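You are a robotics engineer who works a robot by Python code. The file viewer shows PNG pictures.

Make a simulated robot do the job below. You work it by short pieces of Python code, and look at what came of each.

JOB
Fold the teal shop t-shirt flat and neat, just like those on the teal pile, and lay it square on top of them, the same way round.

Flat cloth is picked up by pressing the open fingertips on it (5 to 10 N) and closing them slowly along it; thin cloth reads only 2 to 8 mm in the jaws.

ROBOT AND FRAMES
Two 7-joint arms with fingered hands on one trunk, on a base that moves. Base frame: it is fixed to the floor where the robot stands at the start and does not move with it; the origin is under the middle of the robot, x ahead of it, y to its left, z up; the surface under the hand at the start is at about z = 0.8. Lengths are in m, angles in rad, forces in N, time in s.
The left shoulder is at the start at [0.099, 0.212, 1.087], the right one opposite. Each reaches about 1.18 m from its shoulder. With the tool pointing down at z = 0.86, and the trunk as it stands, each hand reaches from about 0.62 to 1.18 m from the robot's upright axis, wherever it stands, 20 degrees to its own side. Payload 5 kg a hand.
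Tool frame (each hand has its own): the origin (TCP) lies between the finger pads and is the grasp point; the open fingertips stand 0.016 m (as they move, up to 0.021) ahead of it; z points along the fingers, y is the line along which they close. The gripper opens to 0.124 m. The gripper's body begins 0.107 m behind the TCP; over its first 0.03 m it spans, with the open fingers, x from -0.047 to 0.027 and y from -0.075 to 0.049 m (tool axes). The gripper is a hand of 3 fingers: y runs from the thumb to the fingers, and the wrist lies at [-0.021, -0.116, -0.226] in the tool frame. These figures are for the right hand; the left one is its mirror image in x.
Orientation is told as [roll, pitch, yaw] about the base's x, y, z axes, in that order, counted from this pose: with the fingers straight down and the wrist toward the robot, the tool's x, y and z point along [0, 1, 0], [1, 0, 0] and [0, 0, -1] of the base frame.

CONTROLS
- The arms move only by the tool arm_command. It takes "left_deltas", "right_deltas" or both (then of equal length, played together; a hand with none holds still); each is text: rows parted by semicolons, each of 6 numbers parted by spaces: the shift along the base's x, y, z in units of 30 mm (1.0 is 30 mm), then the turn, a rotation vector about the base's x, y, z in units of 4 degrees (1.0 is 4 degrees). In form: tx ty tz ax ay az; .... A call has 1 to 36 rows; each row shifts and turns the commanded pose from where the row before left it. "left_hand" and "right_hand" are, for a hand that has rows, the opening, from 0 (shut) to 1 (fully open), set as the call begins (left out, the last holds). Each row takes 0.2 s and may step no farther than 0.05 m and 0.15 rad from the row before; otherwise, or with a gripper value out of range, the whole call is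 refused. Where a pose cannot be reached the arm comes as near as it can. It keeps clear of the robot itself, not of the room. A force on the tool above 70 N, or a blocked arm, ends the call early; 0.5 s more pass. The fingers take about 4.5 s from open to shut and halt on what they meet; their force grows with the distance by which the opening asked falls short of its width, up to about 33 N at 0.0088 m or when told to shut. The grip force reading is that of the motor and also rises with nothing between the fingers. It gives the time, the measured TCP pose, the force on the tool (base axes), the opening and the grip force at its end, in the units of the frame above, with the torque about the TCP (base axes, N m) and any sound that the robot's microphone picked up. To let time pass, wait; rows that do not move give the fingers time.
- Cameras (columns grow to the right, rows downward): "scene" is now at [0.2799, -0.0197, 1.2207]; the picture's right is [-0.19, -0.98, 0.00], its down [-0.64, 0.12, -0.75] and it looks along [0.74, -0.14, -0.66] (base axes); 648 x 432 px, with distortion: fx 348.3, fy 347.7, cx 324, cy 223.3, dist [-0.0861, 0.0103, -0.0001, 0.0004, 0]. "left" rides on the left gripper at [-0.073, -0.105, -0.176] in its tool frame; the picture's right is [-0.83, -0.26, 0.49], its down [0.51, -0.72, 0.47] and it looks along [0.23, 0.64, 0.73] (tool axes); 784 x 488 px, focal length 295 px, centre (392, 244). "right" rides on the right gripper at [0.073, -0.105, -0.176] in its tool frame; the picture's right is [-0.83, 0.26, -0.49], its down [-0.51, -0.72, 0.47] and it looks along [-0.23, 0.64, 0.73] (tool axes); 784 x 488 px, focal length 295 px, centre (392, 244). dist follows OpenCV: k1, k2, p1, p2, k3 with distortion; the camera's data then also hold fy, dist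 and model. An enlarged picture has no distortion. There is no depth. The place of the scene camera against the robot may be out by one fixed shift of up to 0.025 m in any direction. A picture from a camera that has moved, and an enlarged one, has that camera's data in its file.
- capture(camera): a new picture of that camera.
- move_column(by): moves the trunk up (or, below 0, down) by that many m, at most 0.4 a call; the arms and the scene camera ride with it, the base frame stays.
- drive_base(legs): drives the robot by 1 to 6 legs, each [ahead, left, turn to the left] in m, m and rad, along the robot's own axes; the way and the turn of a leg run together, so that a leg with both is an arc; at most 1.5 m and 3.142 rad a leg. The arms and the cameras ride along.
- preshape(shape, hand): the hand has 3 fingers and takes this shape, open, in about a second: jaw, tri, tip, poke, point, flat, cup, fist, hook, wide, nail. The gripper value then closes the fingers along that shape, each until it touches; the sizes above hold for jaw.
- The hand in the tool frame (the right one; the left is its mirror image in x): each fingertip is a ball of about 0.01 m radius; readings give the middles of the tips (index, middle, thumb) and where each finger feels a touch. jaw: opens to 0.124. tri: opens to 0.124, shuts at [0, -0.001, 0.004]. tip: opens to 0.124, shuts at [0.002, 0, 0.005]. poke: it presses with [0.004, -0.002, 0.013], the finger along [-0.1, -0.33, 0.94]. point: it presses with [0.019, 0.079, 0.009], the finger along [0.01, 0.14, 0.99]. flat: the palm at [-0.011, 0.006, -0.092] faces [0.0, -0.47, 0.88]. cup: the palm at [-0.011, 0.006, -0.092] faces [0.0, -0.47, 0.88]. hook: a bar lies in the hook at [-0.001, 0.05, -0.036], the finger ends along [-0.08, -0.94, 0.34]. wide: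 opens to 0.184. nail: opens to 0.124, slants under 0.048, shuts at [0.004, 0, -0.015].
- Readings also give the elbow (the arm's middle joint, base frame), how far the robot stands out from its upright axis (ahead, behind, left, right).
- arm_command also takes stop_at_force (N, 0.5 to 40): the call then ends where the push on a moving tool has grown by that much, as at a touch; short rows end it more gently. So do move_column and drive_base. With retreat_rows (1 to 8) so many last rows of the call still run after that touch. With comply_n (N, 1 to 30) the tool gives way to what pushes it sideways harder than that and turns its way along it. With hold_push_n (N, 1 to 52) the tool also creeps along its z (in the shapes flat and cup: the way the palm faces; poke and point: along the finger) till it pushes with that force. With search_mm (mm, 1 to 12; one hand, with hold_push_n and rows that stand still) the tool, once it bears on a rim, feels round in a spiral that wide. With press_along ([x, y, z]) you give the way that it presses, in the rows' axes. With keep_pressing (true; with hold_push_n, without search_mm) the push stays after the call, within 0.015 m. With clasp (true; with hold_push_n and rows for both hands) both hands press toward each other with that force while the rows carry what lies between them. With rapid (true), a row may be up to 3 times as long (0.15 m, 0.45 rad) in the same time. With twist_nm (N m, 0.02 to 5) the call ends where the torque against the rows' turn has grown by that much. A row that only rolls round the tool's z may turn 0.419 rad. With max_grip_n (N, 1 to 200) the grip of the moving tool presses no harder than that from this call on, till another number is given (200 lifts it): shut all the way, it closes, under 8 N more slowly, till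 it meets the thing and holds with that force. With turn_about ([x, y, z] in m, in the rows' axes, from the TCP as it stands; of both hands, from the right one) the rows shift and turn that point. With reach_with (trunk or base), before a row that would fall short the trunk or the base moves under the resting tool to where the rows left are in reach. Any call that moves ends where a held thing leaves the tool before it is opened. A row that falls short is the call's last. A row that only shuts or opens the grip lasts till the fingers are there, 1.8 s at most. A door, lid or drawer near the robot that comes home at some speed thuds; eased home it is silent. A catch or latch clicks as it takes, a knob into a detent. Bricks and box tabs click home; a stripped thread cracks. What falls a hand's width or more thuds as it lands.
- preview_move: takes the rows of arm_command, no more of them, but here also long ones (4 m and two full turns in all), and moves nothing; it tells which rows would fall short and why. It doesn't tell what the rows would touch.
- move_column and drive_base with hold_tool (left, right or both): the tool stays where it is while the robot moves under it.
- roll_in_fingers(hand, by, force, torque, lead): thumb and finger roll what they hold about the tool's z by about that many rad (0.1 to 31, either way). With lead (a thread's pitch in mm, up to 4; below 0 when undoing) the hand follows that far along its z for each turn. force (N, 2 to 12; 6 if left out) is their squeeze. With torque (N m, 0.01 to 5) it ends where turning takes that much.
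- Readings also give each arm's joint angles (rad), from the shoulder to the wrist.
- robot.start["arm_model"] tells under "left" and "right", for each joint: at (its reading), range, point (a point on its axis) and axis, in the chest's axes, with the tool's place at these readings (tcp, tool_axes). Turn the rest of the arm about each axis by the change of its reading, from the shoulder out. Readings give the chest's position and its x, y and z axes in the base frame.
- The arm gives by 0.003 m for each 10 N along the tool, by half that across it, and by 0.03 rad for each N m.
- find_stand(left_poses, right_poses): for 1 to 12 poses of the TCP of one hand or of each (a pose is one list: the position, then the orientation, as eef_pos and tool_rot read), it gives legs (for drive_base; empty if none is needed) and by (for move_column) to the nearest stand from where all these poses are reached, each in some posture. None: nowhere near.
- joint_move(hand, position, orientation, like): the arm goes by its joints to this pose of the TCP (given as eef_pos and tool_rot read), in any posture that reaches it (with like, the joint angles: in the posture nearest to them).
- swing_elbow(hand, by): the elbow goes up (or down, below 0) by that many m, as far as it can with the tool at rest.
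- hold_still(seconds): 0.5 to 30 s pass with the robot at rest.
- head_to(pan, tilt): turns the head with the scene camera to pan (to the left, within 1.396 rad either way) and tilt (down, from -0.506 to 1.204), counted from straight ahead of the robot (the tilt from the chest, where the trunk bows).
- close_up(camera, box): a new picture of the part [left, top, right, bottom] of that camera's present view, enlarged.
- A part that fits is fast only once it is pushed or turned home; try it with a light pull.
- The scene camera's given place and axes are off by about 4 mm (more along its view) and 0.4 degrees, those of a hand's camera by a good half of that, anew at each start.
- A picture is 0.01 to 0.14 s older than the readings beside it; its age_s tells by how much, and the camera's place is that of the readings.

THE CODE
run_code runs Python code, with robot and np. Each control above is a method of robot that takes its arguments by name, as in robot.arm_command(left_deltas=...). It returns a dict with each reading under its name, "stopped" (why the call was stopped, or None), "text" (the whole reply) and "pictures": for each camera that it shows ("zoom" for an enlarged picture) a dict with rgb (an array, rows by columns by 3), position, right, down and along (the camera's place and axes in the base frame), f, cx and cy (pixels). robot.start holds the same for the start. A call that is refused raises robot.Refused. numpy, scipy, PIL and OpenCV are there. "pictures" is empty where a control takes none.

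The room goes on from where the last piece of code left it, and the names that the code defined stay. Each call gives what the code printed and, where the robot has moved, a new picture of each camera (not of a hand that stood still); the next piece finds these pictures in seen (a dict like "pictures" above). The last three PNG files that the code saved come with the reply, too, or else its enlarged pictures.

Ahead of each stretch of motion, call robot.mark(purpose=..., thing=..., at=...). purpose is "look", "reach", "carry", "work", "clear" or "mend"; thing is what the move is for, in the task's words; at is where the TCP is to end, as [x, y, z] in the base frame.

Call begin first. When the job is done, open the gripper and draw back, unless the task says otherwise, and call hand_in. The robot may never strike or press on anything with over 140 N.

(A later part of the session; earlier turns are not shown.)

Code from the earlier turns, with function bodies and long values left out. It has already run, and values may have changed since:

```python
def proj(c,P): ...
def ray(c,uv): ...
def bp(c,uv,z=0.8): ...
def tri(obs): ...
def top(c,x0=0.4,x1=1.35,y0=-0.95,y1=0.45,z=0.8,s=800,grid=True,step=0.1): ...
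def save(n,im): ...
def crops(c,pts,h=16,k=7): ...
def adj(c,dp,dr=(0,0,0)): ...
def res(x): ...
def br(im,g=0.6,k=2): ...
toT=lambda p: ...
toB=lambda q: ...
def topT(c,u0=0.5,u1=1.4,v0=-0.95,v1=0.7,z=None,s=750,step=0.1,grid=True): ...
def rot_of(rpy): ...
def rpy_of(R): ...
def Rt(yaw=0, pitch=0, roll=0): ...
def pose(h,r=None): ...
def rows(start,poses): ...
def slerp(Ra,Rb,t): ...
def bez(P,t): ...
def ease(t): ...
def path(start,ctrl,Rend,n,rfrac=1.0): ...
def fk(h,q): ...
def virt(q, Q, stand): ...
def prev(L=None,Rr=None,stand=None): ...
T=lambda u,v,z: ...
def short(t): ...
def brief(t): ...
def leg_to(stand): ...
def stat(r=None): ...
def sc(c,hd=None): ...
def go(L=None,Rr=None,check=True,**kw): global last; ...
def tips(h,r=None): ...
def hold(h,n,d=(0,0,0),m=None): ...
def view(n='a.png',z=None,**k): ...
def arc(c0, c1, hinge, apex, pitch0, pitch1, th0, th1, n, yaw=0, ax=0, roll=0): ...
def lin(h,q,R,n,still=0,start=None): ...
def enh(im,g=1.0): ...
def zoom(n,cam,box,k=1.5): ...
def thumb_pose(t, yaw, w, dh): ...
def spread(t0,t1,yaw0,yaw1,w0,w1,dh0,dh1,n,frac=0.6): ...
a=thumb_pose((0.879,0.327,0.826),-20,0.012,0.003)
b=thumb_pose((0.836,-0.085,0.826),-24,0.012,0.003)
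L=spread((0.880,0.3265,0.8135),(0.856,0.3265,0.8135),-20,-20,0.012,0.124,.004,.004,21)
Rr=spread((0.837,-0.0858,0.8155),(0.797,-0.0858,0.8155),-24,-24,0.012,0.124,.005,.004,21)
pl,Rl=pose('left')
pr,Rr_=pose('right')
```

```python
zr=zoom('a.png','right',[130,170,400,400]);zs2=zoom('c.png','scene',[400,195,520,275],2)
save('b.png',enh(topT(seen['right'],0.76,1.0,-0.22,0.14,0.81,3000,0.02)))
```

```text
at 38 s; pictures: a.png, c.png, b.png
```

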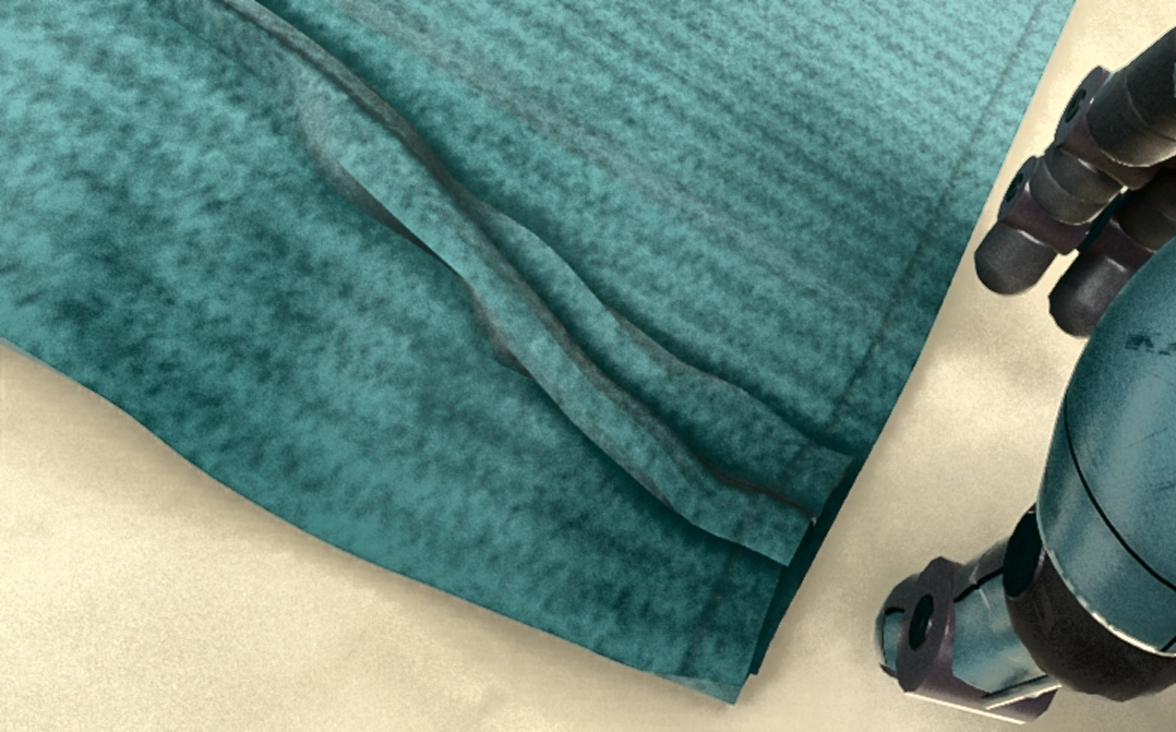

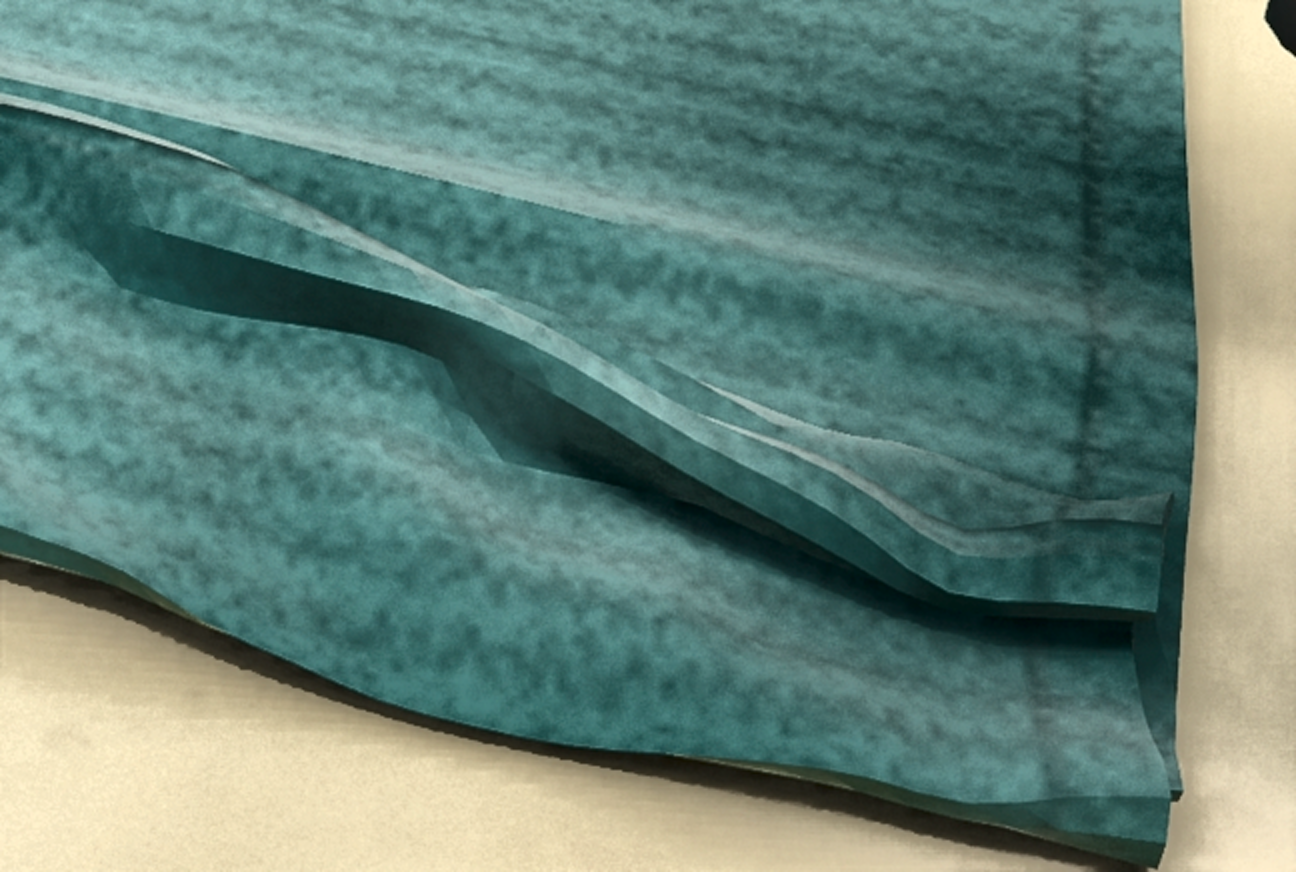

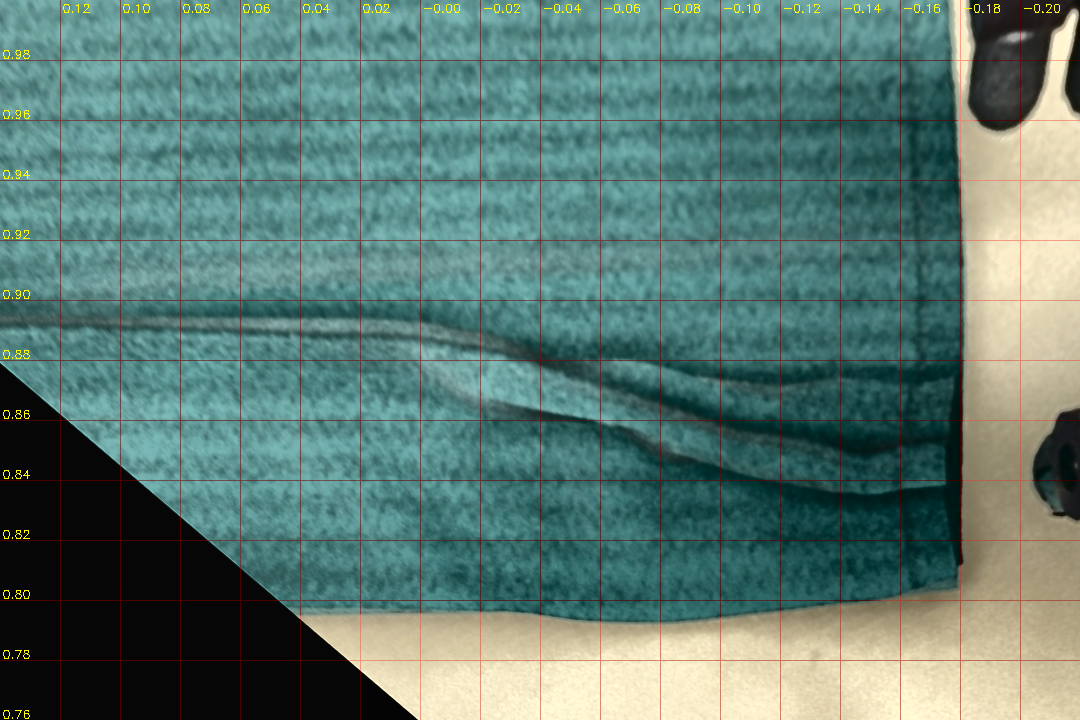

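```python
for nm,a,b in [('apex',(789,566),(1157,612)),('seam',(815,520),(1164,524)),('low roll',(856,456),(1172,492)),('fold',(735,704),(1160,866)),('apex2',(690,520),(955,595))]:
    p,e=tri([(zr,np.array(a)/1.5),(zs2,np.array(b)/2)]);print(nm,toT(p),np.round(e,4))
zl=zoom('a.png','left',[270,230,590,488]);zs=zoom('c.png','scene',[160,120,310,220],2)
save('b.png',enh(topT(seen['left'],0.76,1.06,0.16,0.56,0.815,2800,0.02)))
```

```text
apex [ 0.8355 -0.172   0.8193] [0.0022 0.0022]
seam [ 0.8463 -0.1706  0.8266] [0.0026 0.0026]
low roll [ 0.8764 -0.1767  0.8083] [0.0022 0.0022]
fold [ 0.8065 -0.1802  0.7986] [0.0022 0.0022]
apex2 [ 0.8352 -0.1458  0.8121] [0.0014 0.0014]
at 38 s; pictures: a.png, c.png, b.png
```

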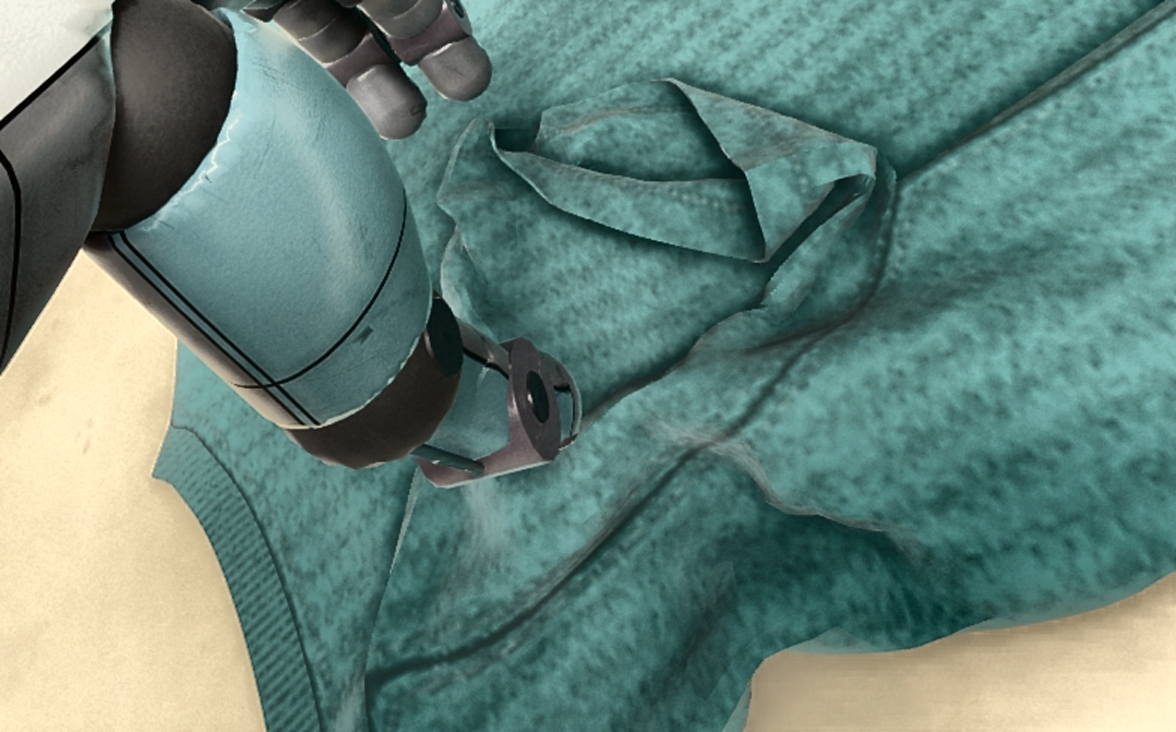

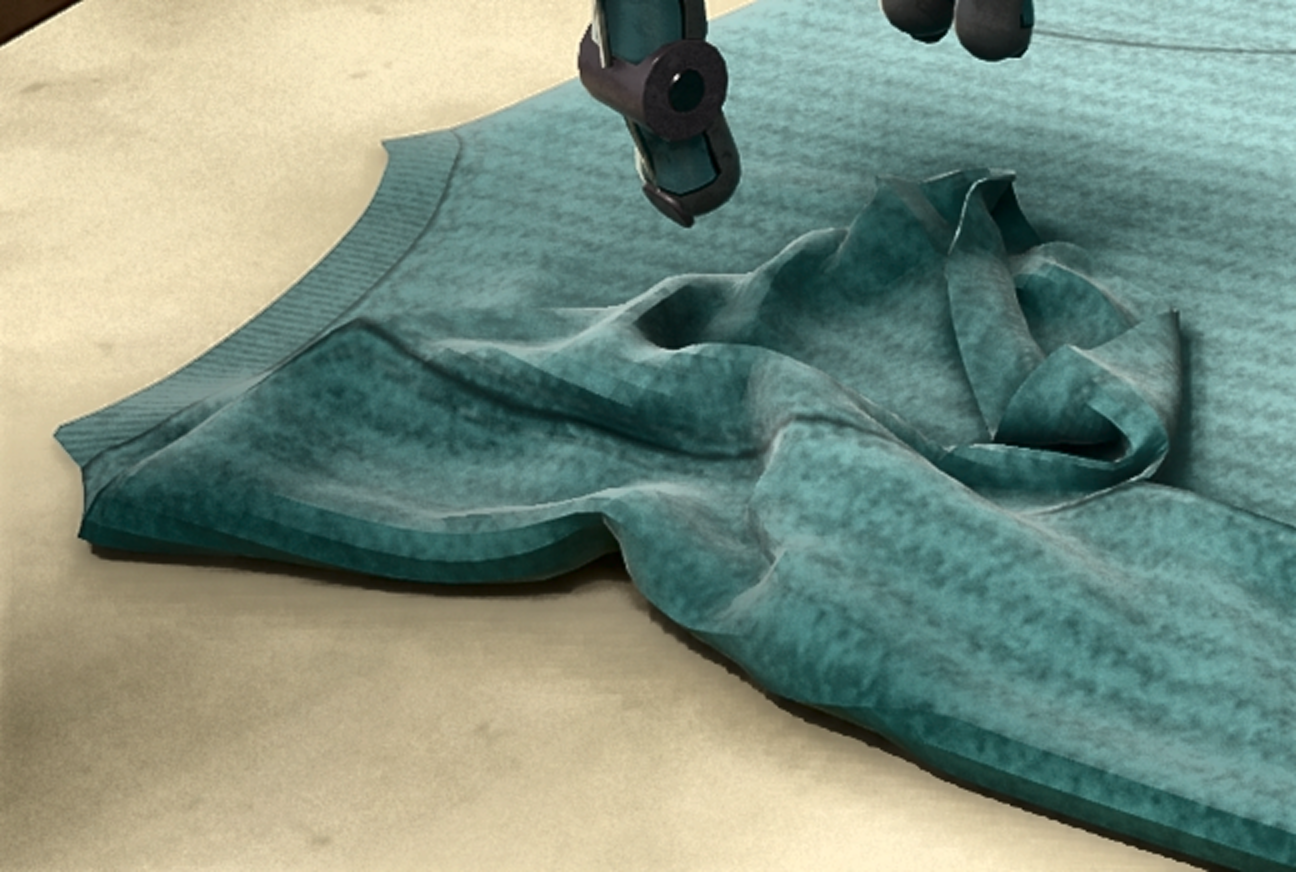

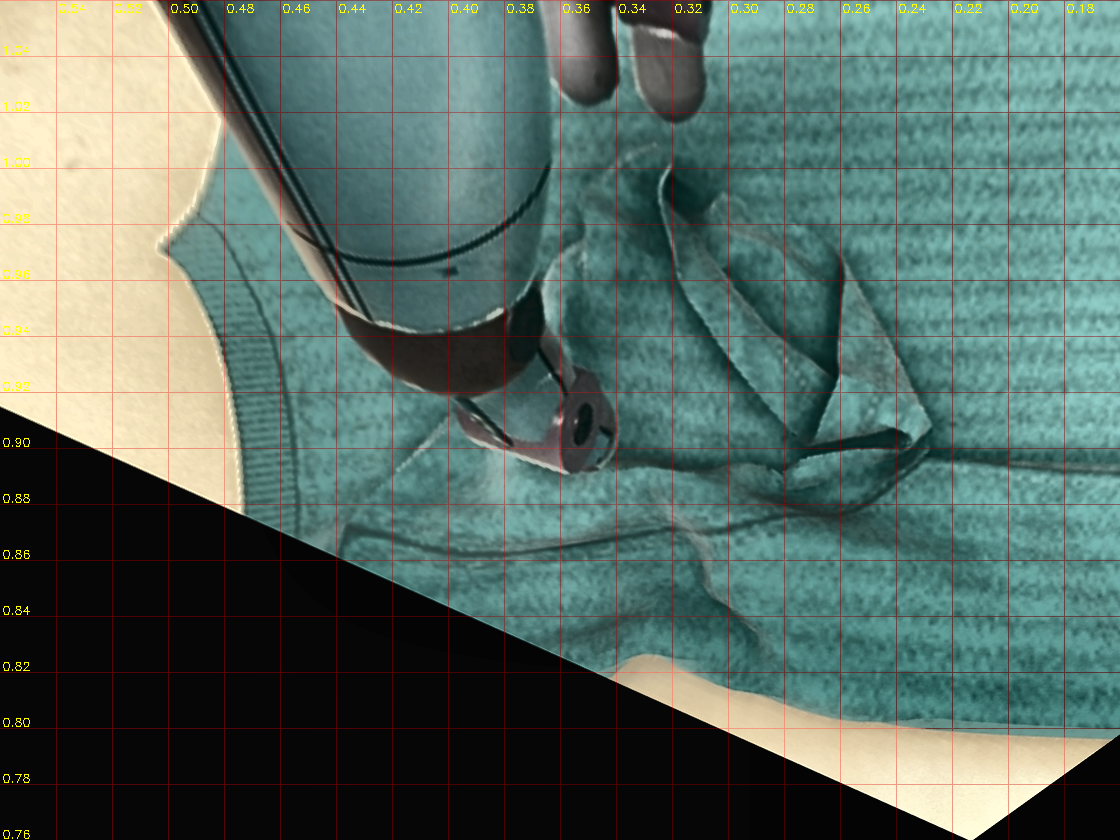

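```python
robot.mark(purpose='mend',thing='shoulder corner and rolled hem edge of the teal t-shirt',at=list(T(.818,.433,.817)))
L=path(pose('left'),[T(.84,.41,.89),T(.818,.433,.87),T(.818,.433,.8175)],Rt(0,0),12)
Rr=path(pose('right'),[T(.85,-.165,.885),T(.845,-.156,.865),T(.845,-.156,.8245)],Rt(0,0),12)
go(L,Rr,left_hand=0.13,right_hand=0.028/0.124)
print(tips('left'),tips('right'))
zs=zoom('a.png','scene',[150,110,330,230]);zs2=zoom('c.png','scene',[430,200,550,280])
```

```text
t 40.5 stopped None
left [0.8179 0.4321 0.8174] ypr [-0.4 -0.1 -0.3] F [-0.1 -0.1  2.4] w 0.0144 g 0.0 q [1.63, 1.285, -0.979, 1.822, 1.211, -1.033, 0.377] elb [0.27 0.56 1.01]
right [ 0.8442 -0.1568  0.8232] ypr [-0.1  0.1 -0.1] F [-0.3 -0.2  0.2] w 0.0288 g 0.0 q [-0.82, 2.276, 1.346, 2.18, 0.904, -1.384, 1.578] elb [ 0.65 -0.61  1.12]
base [ 0.1299 -0.1298] 9.0 chest [ 0.2133 -0.1153  1.0974]
[[0.8345 0.4225 0.8126]
 [0.835  0.4474 0.812 ]
 [0.7986 0.4318 0.8137]] [[ 0.8681 -0.1493  0.8179]
 [ 0.8669 -0.1716  0.8177]
 [ 0.819  -0.1568  0.8203]]
at 41 s; pictures: scene, right, left, a.png, c.png
```

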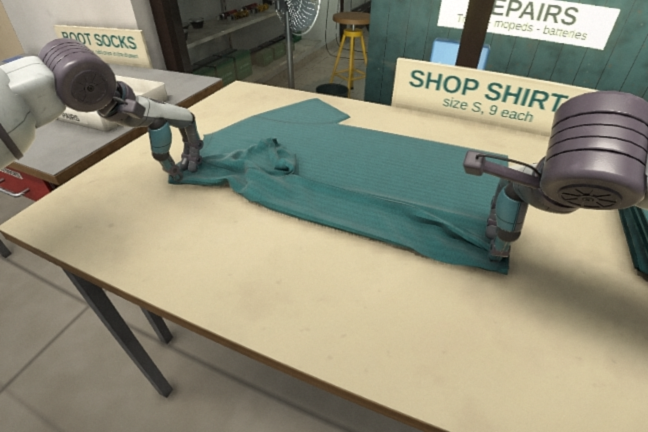

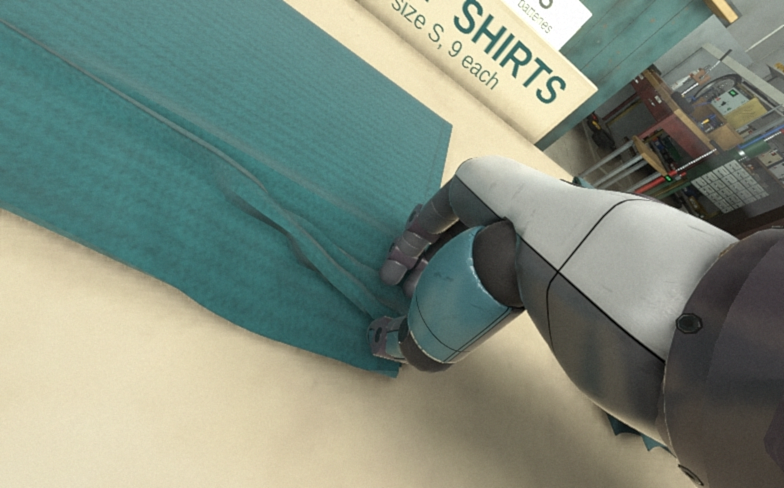

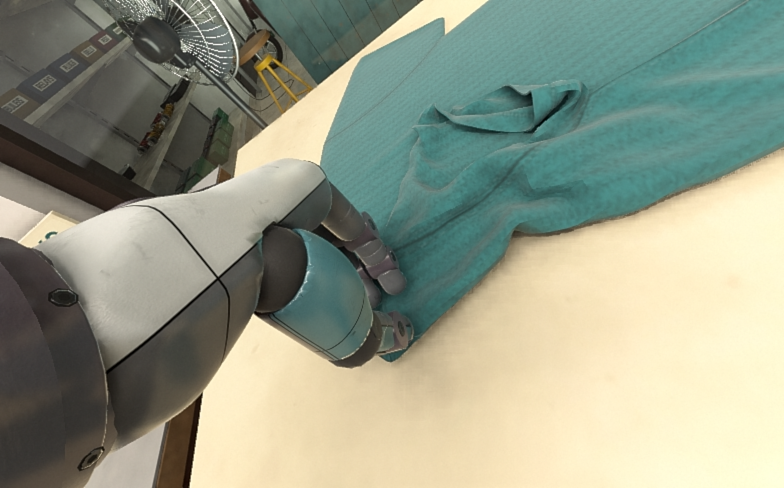

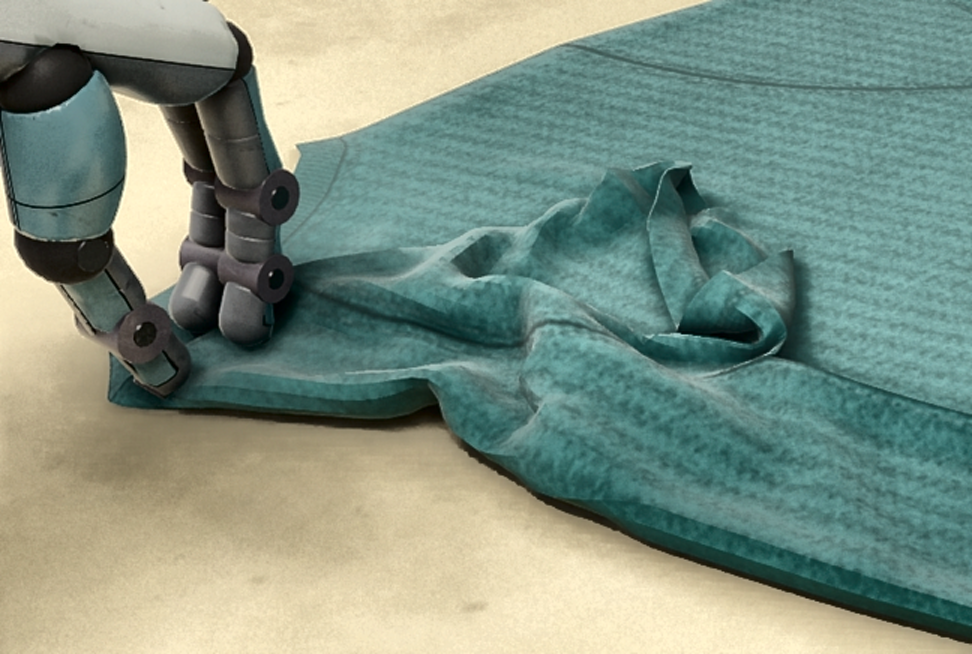

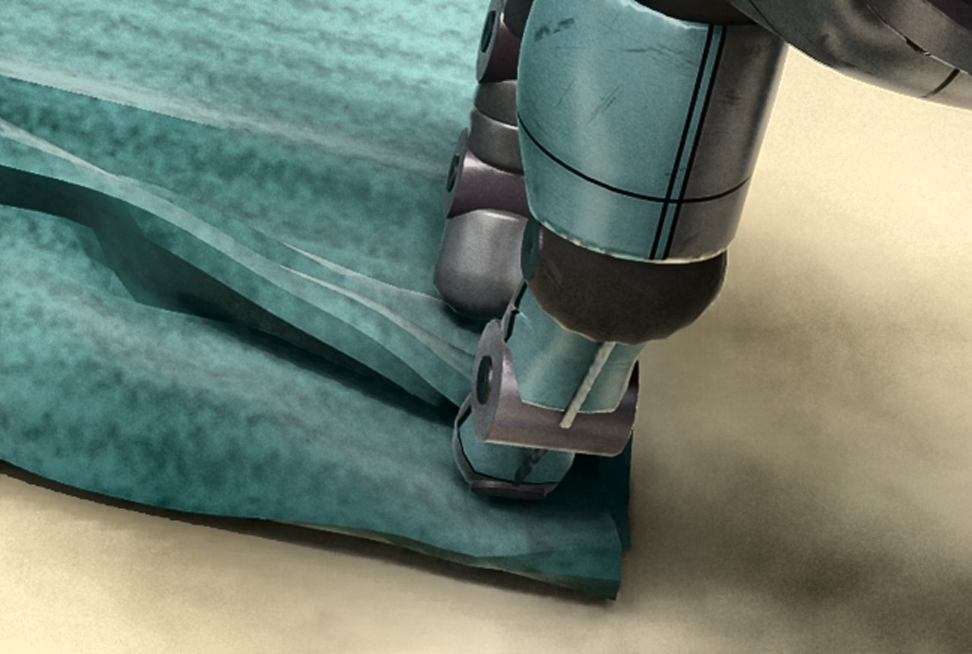

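```python
go(hold('left',8,(-0.014,0.034,-0.001),7),hold('right',8,(0.008,0,0.0005),6),right_hand=0)
print(tips('left'),tips('right'))
zs=zoom('a.png','scene',[130,100,340,240]);view('b.png');zs2=zoom('c.png','right',[280,230,480,400])
```

```text
t 42.8 stopped None
left [0.8033 0.4656 0.8158] ypr [-0.5 -0.2 -0.3] F [ 0.1 -1.1  1.7] w 0.0118 g 1.0 q [1.63, 1.337, -1.0, 1.796, 1.272, -0.984, 0.309] elb [0.25 0.57 1.03]
right [ 0.852  -0.1564  0.8236] ypr [ 0.   0.2 -0.1] F [-0.6  0.1 -0.1] w 0.0 g 32.9 q [-0.834, 2.279, 1.358, 2.159, 0.902, -1.381, 1.56] elb [ 0.65 -0.61  1.12]
base [ 0.1299 -0.1298] 9.0 chest [ 0.2129 -0.1155  1.099 ]
[[0.8164 0.4557 0.8105]
 [0.8176 0.4801 0.8108]
 [0.7874 0.4646 0.8128]] [[ 0.8575 -0.1475  0.8177]
 [ 0.8496 -0.1737  0.8217]
 [ 0.8397 -0.1566  0.82  ]]
at 45 s; pictures: scene, right, left, a.png, b.png, c.png
```

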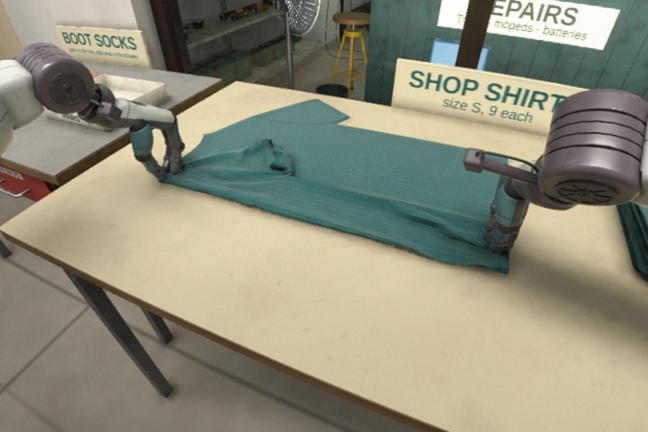

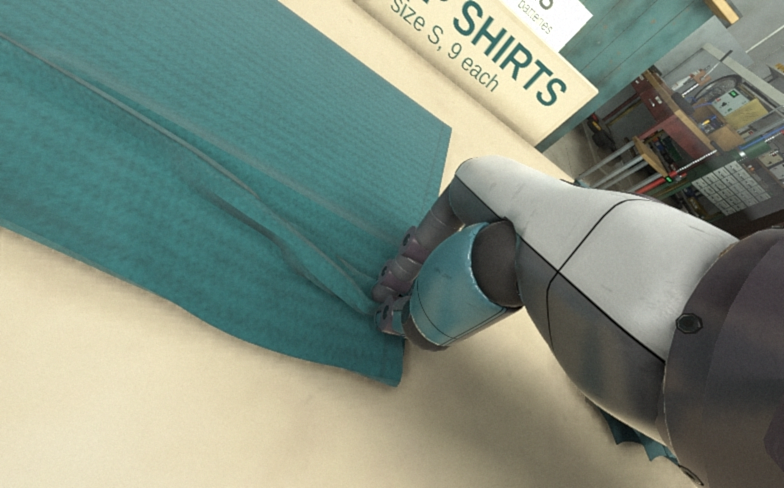

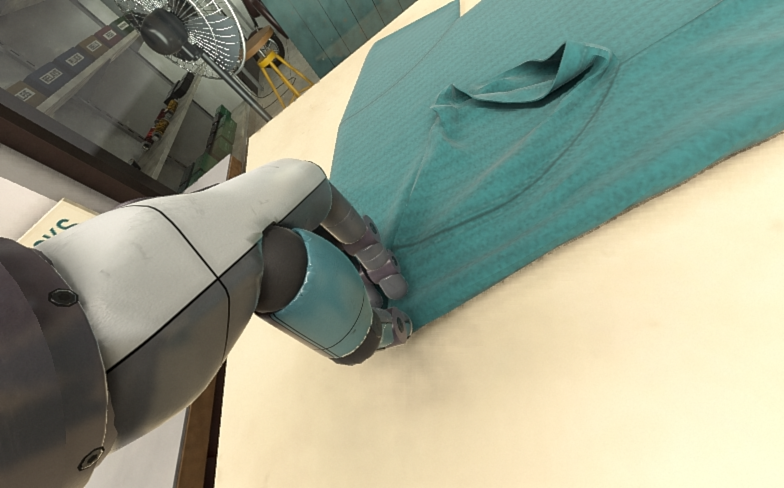

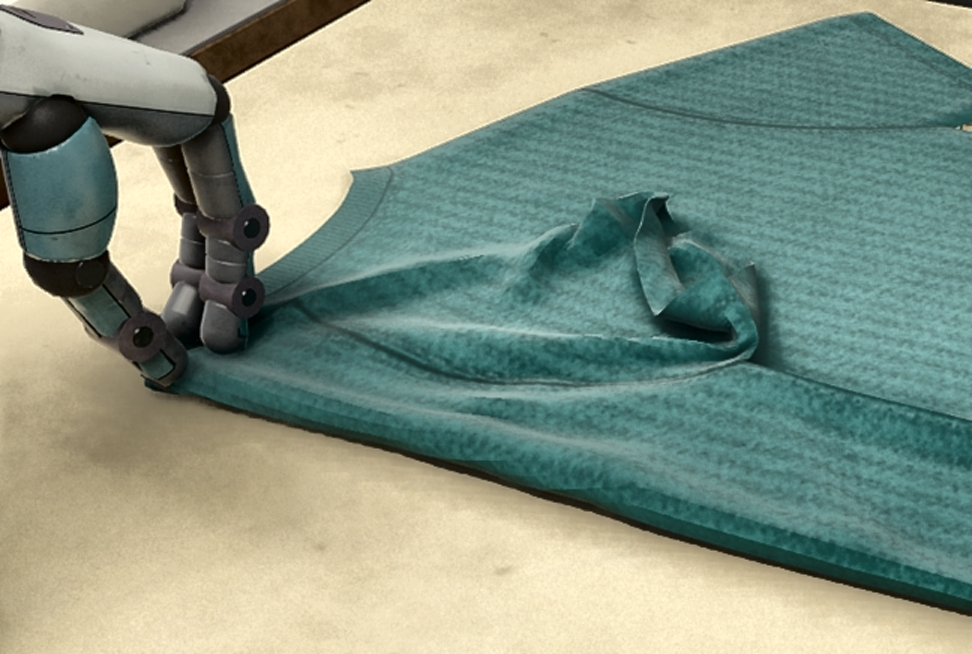

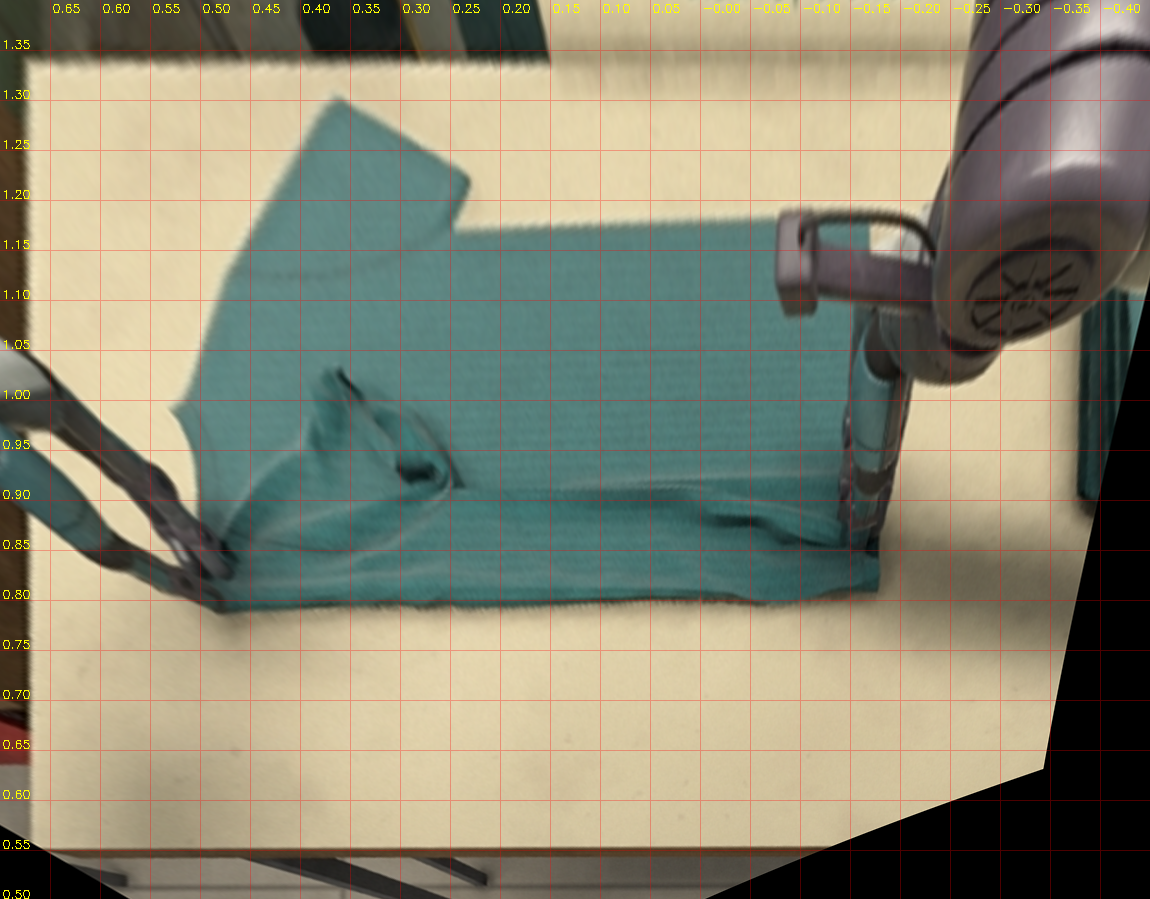

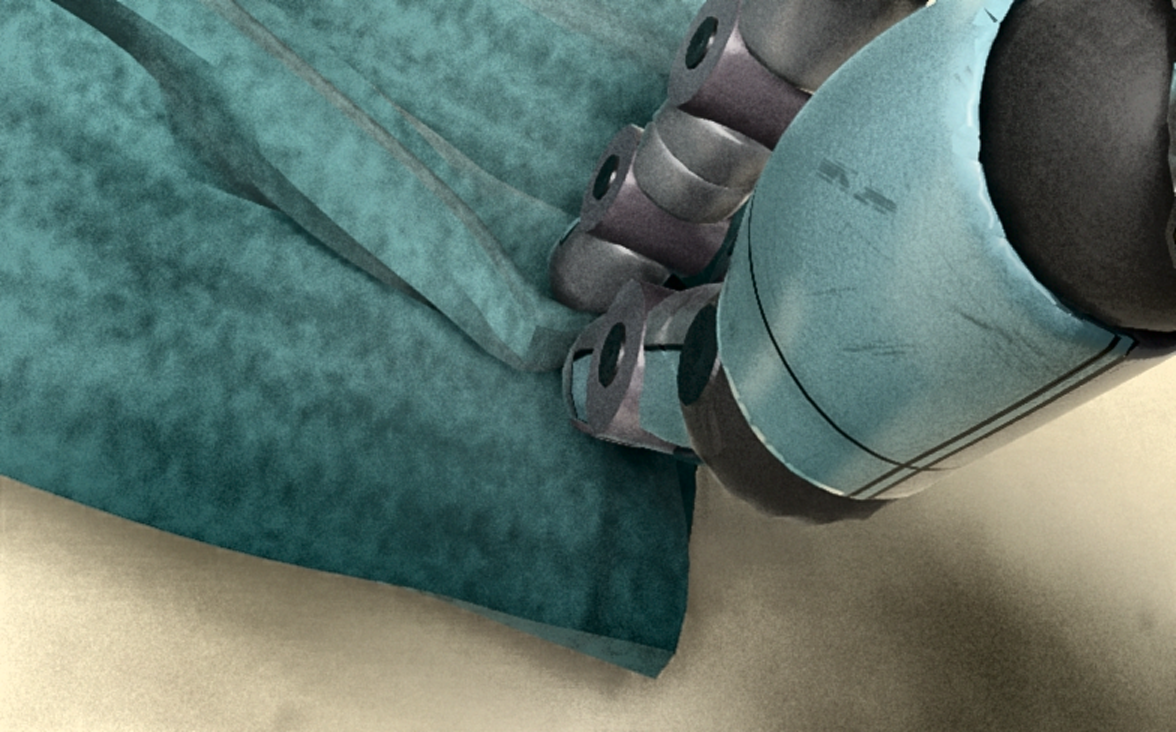

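```python
robot.mark(purpose='mend',thing='rolled hem edge and sleeve tip of the teal t-shirt',at=list(T(.886,-.157,.83)))
pl,_=pose('left')
L=path(pose('left'),[pl+[0,0,.07],T(.93,.39,.885),T(.975,.35,.87)],Rt(-10,0),10)
Rr=path(pose('right'),[T(.86,-.157,.842),T(.88,-.158,.838),T(.887,-.158,.83)],Rt(0,30),10)
go(L,Rr,left_hand=0.035/0.124)
zs=zoom('a.png','scene',[180,110,330,210]);view('b.png');zs2=zoom('c.png','scene',[400,180,550,280])
```

```text
t 47.6 stopped None
left [0.9749 0.3504 0.8693] ypr [-9.6  0.6  0. ] F [-0.1  0.1  0. ] w 0.0358 g 0.0 q [1.848, 0.892, -1.007, 1.466, 1.216, -1.197, 0.164] elb [0.45 0.49 0.99]
right [ 0.8873 -0.1581  0.8304] ypr [-0.1 29.7 -0.3] F [ 0.1 -0.3  0.7] w 0.0 g 32.6 q [-0.834, 2.393, 1.417, 1.728, 1.518, -1.429, 1.138] elb [ 0.68 -0.56  1.12]
base [ 0.1299 -0.1298] 9.0 chest [ 0.2131 -0.1153  1.0993]
at 48 s; pictures: scene, right, left, a.png, b.png, c.png
```

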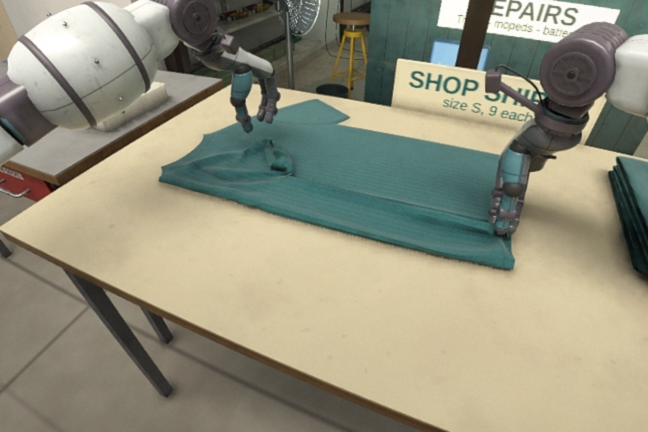

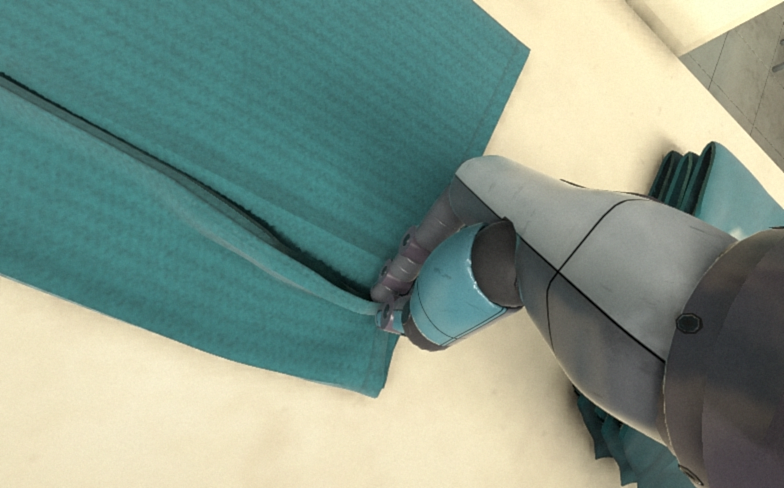

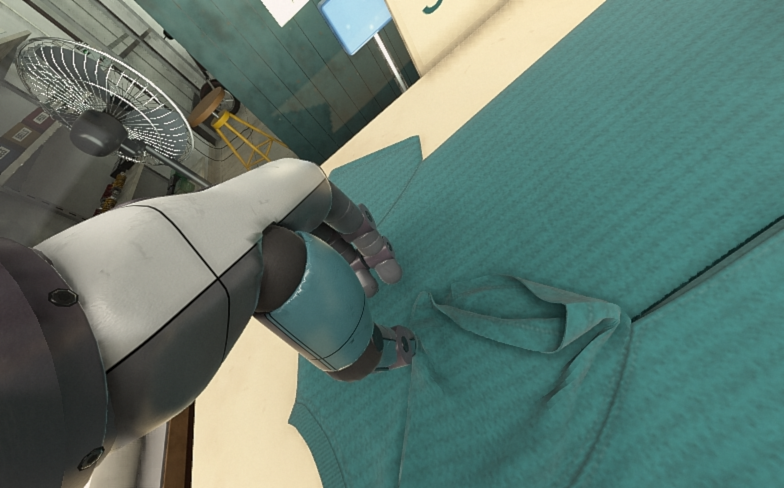

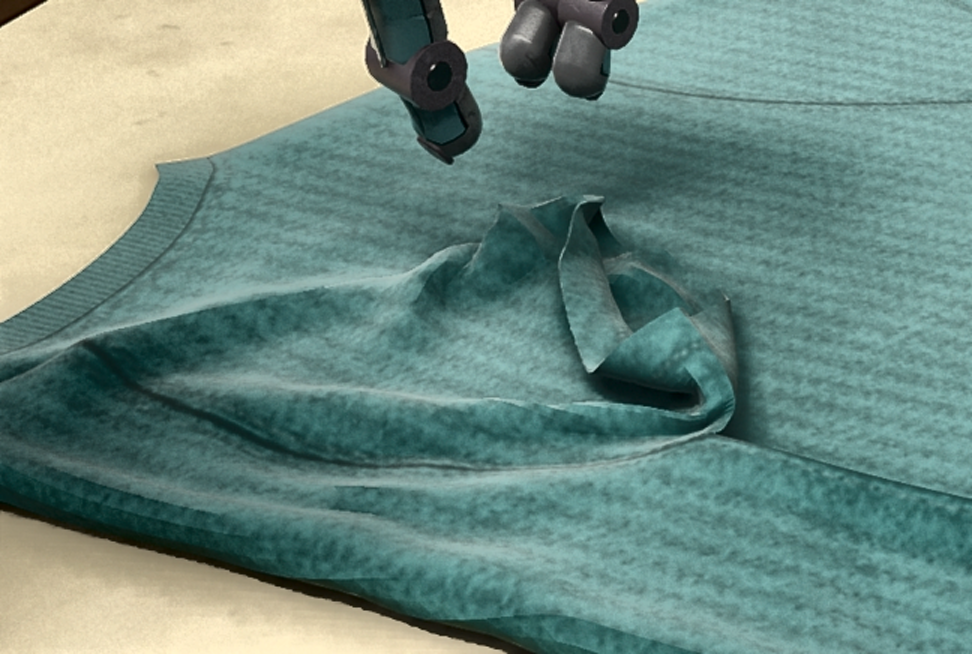

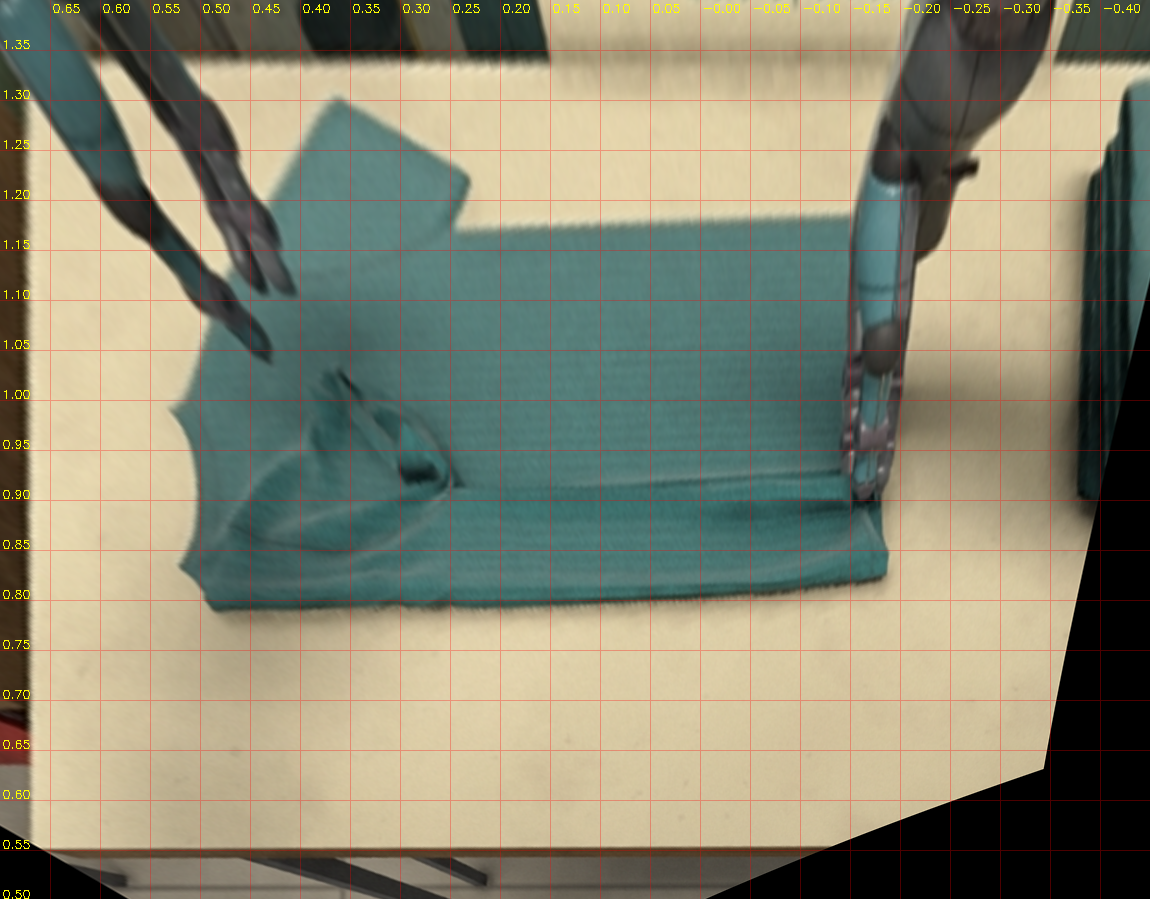

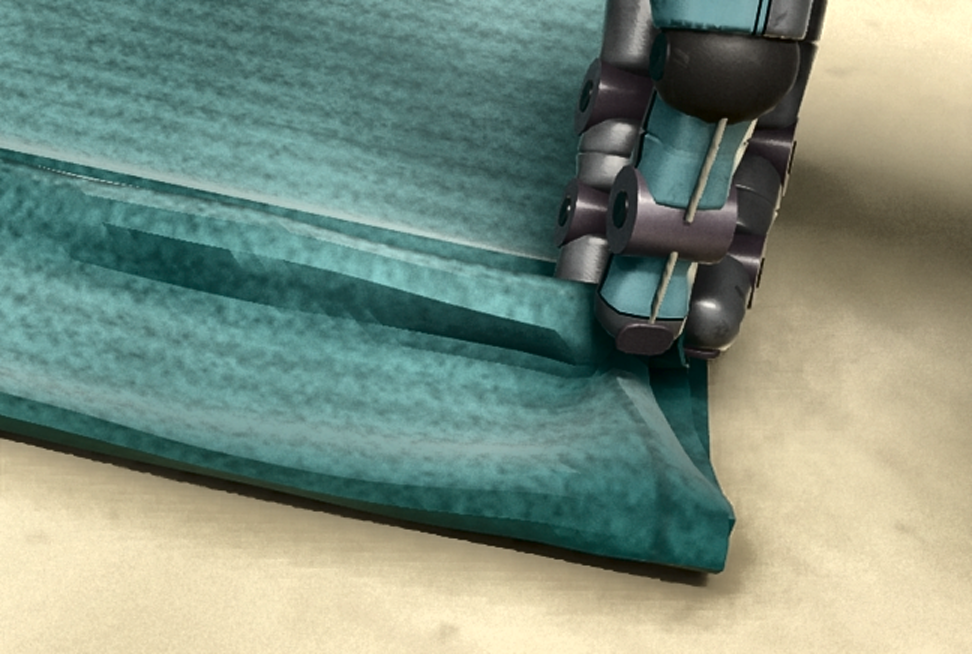

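```python
robot.mark(purpose='clear',thing='hem edge of the teal t-shirt',at=list(T(.89,-.19,.89)))
a=lin('right',T(.877,-.157,.829),Rt(0,24),2,4)
b=path(a[-1],[T(.888,-.157,.86),T(.89,-.19,.89)],Rt(0,5),5)
go(None,a+b,right_hand=0.022/0.124)
zl=zoom('a.png','left',[380,240,660,414]);zs=zoom('b.png','scene',[215,120,323,192],2);zs2=zoom('c.png','scene',[400,180,550,280])
```

```text
t 50.4 stopped None
left [0.9747 0.3503 0.8693] ypr [-9.5  0.5  0. ] F [-0.2 -0.2  0.1] w 0.0358 g 0.0 q [1.85, 0.894, -1.005, 1.468, 1.216, -1.197, 0.164] elb [0.45 0.49 0.99]
right [ 0.8898 -0.1907  0.8896] ypr [0.2 4.9 0.2] F [ 0.2 -0.3  0.1] w 0.0204 g 0.1 q [-0.735, 2.234, 1.407, 2.039, 1.138, -1.36, 1.344] elb [ 0.63 -0.62  1.15]
base [ 0.1299 -0.1298] 9.0 chest [ 0.2134 -0.1156  1.0979]
at 50 s; pictures: scene, right, a.png, b.png, c.png
```

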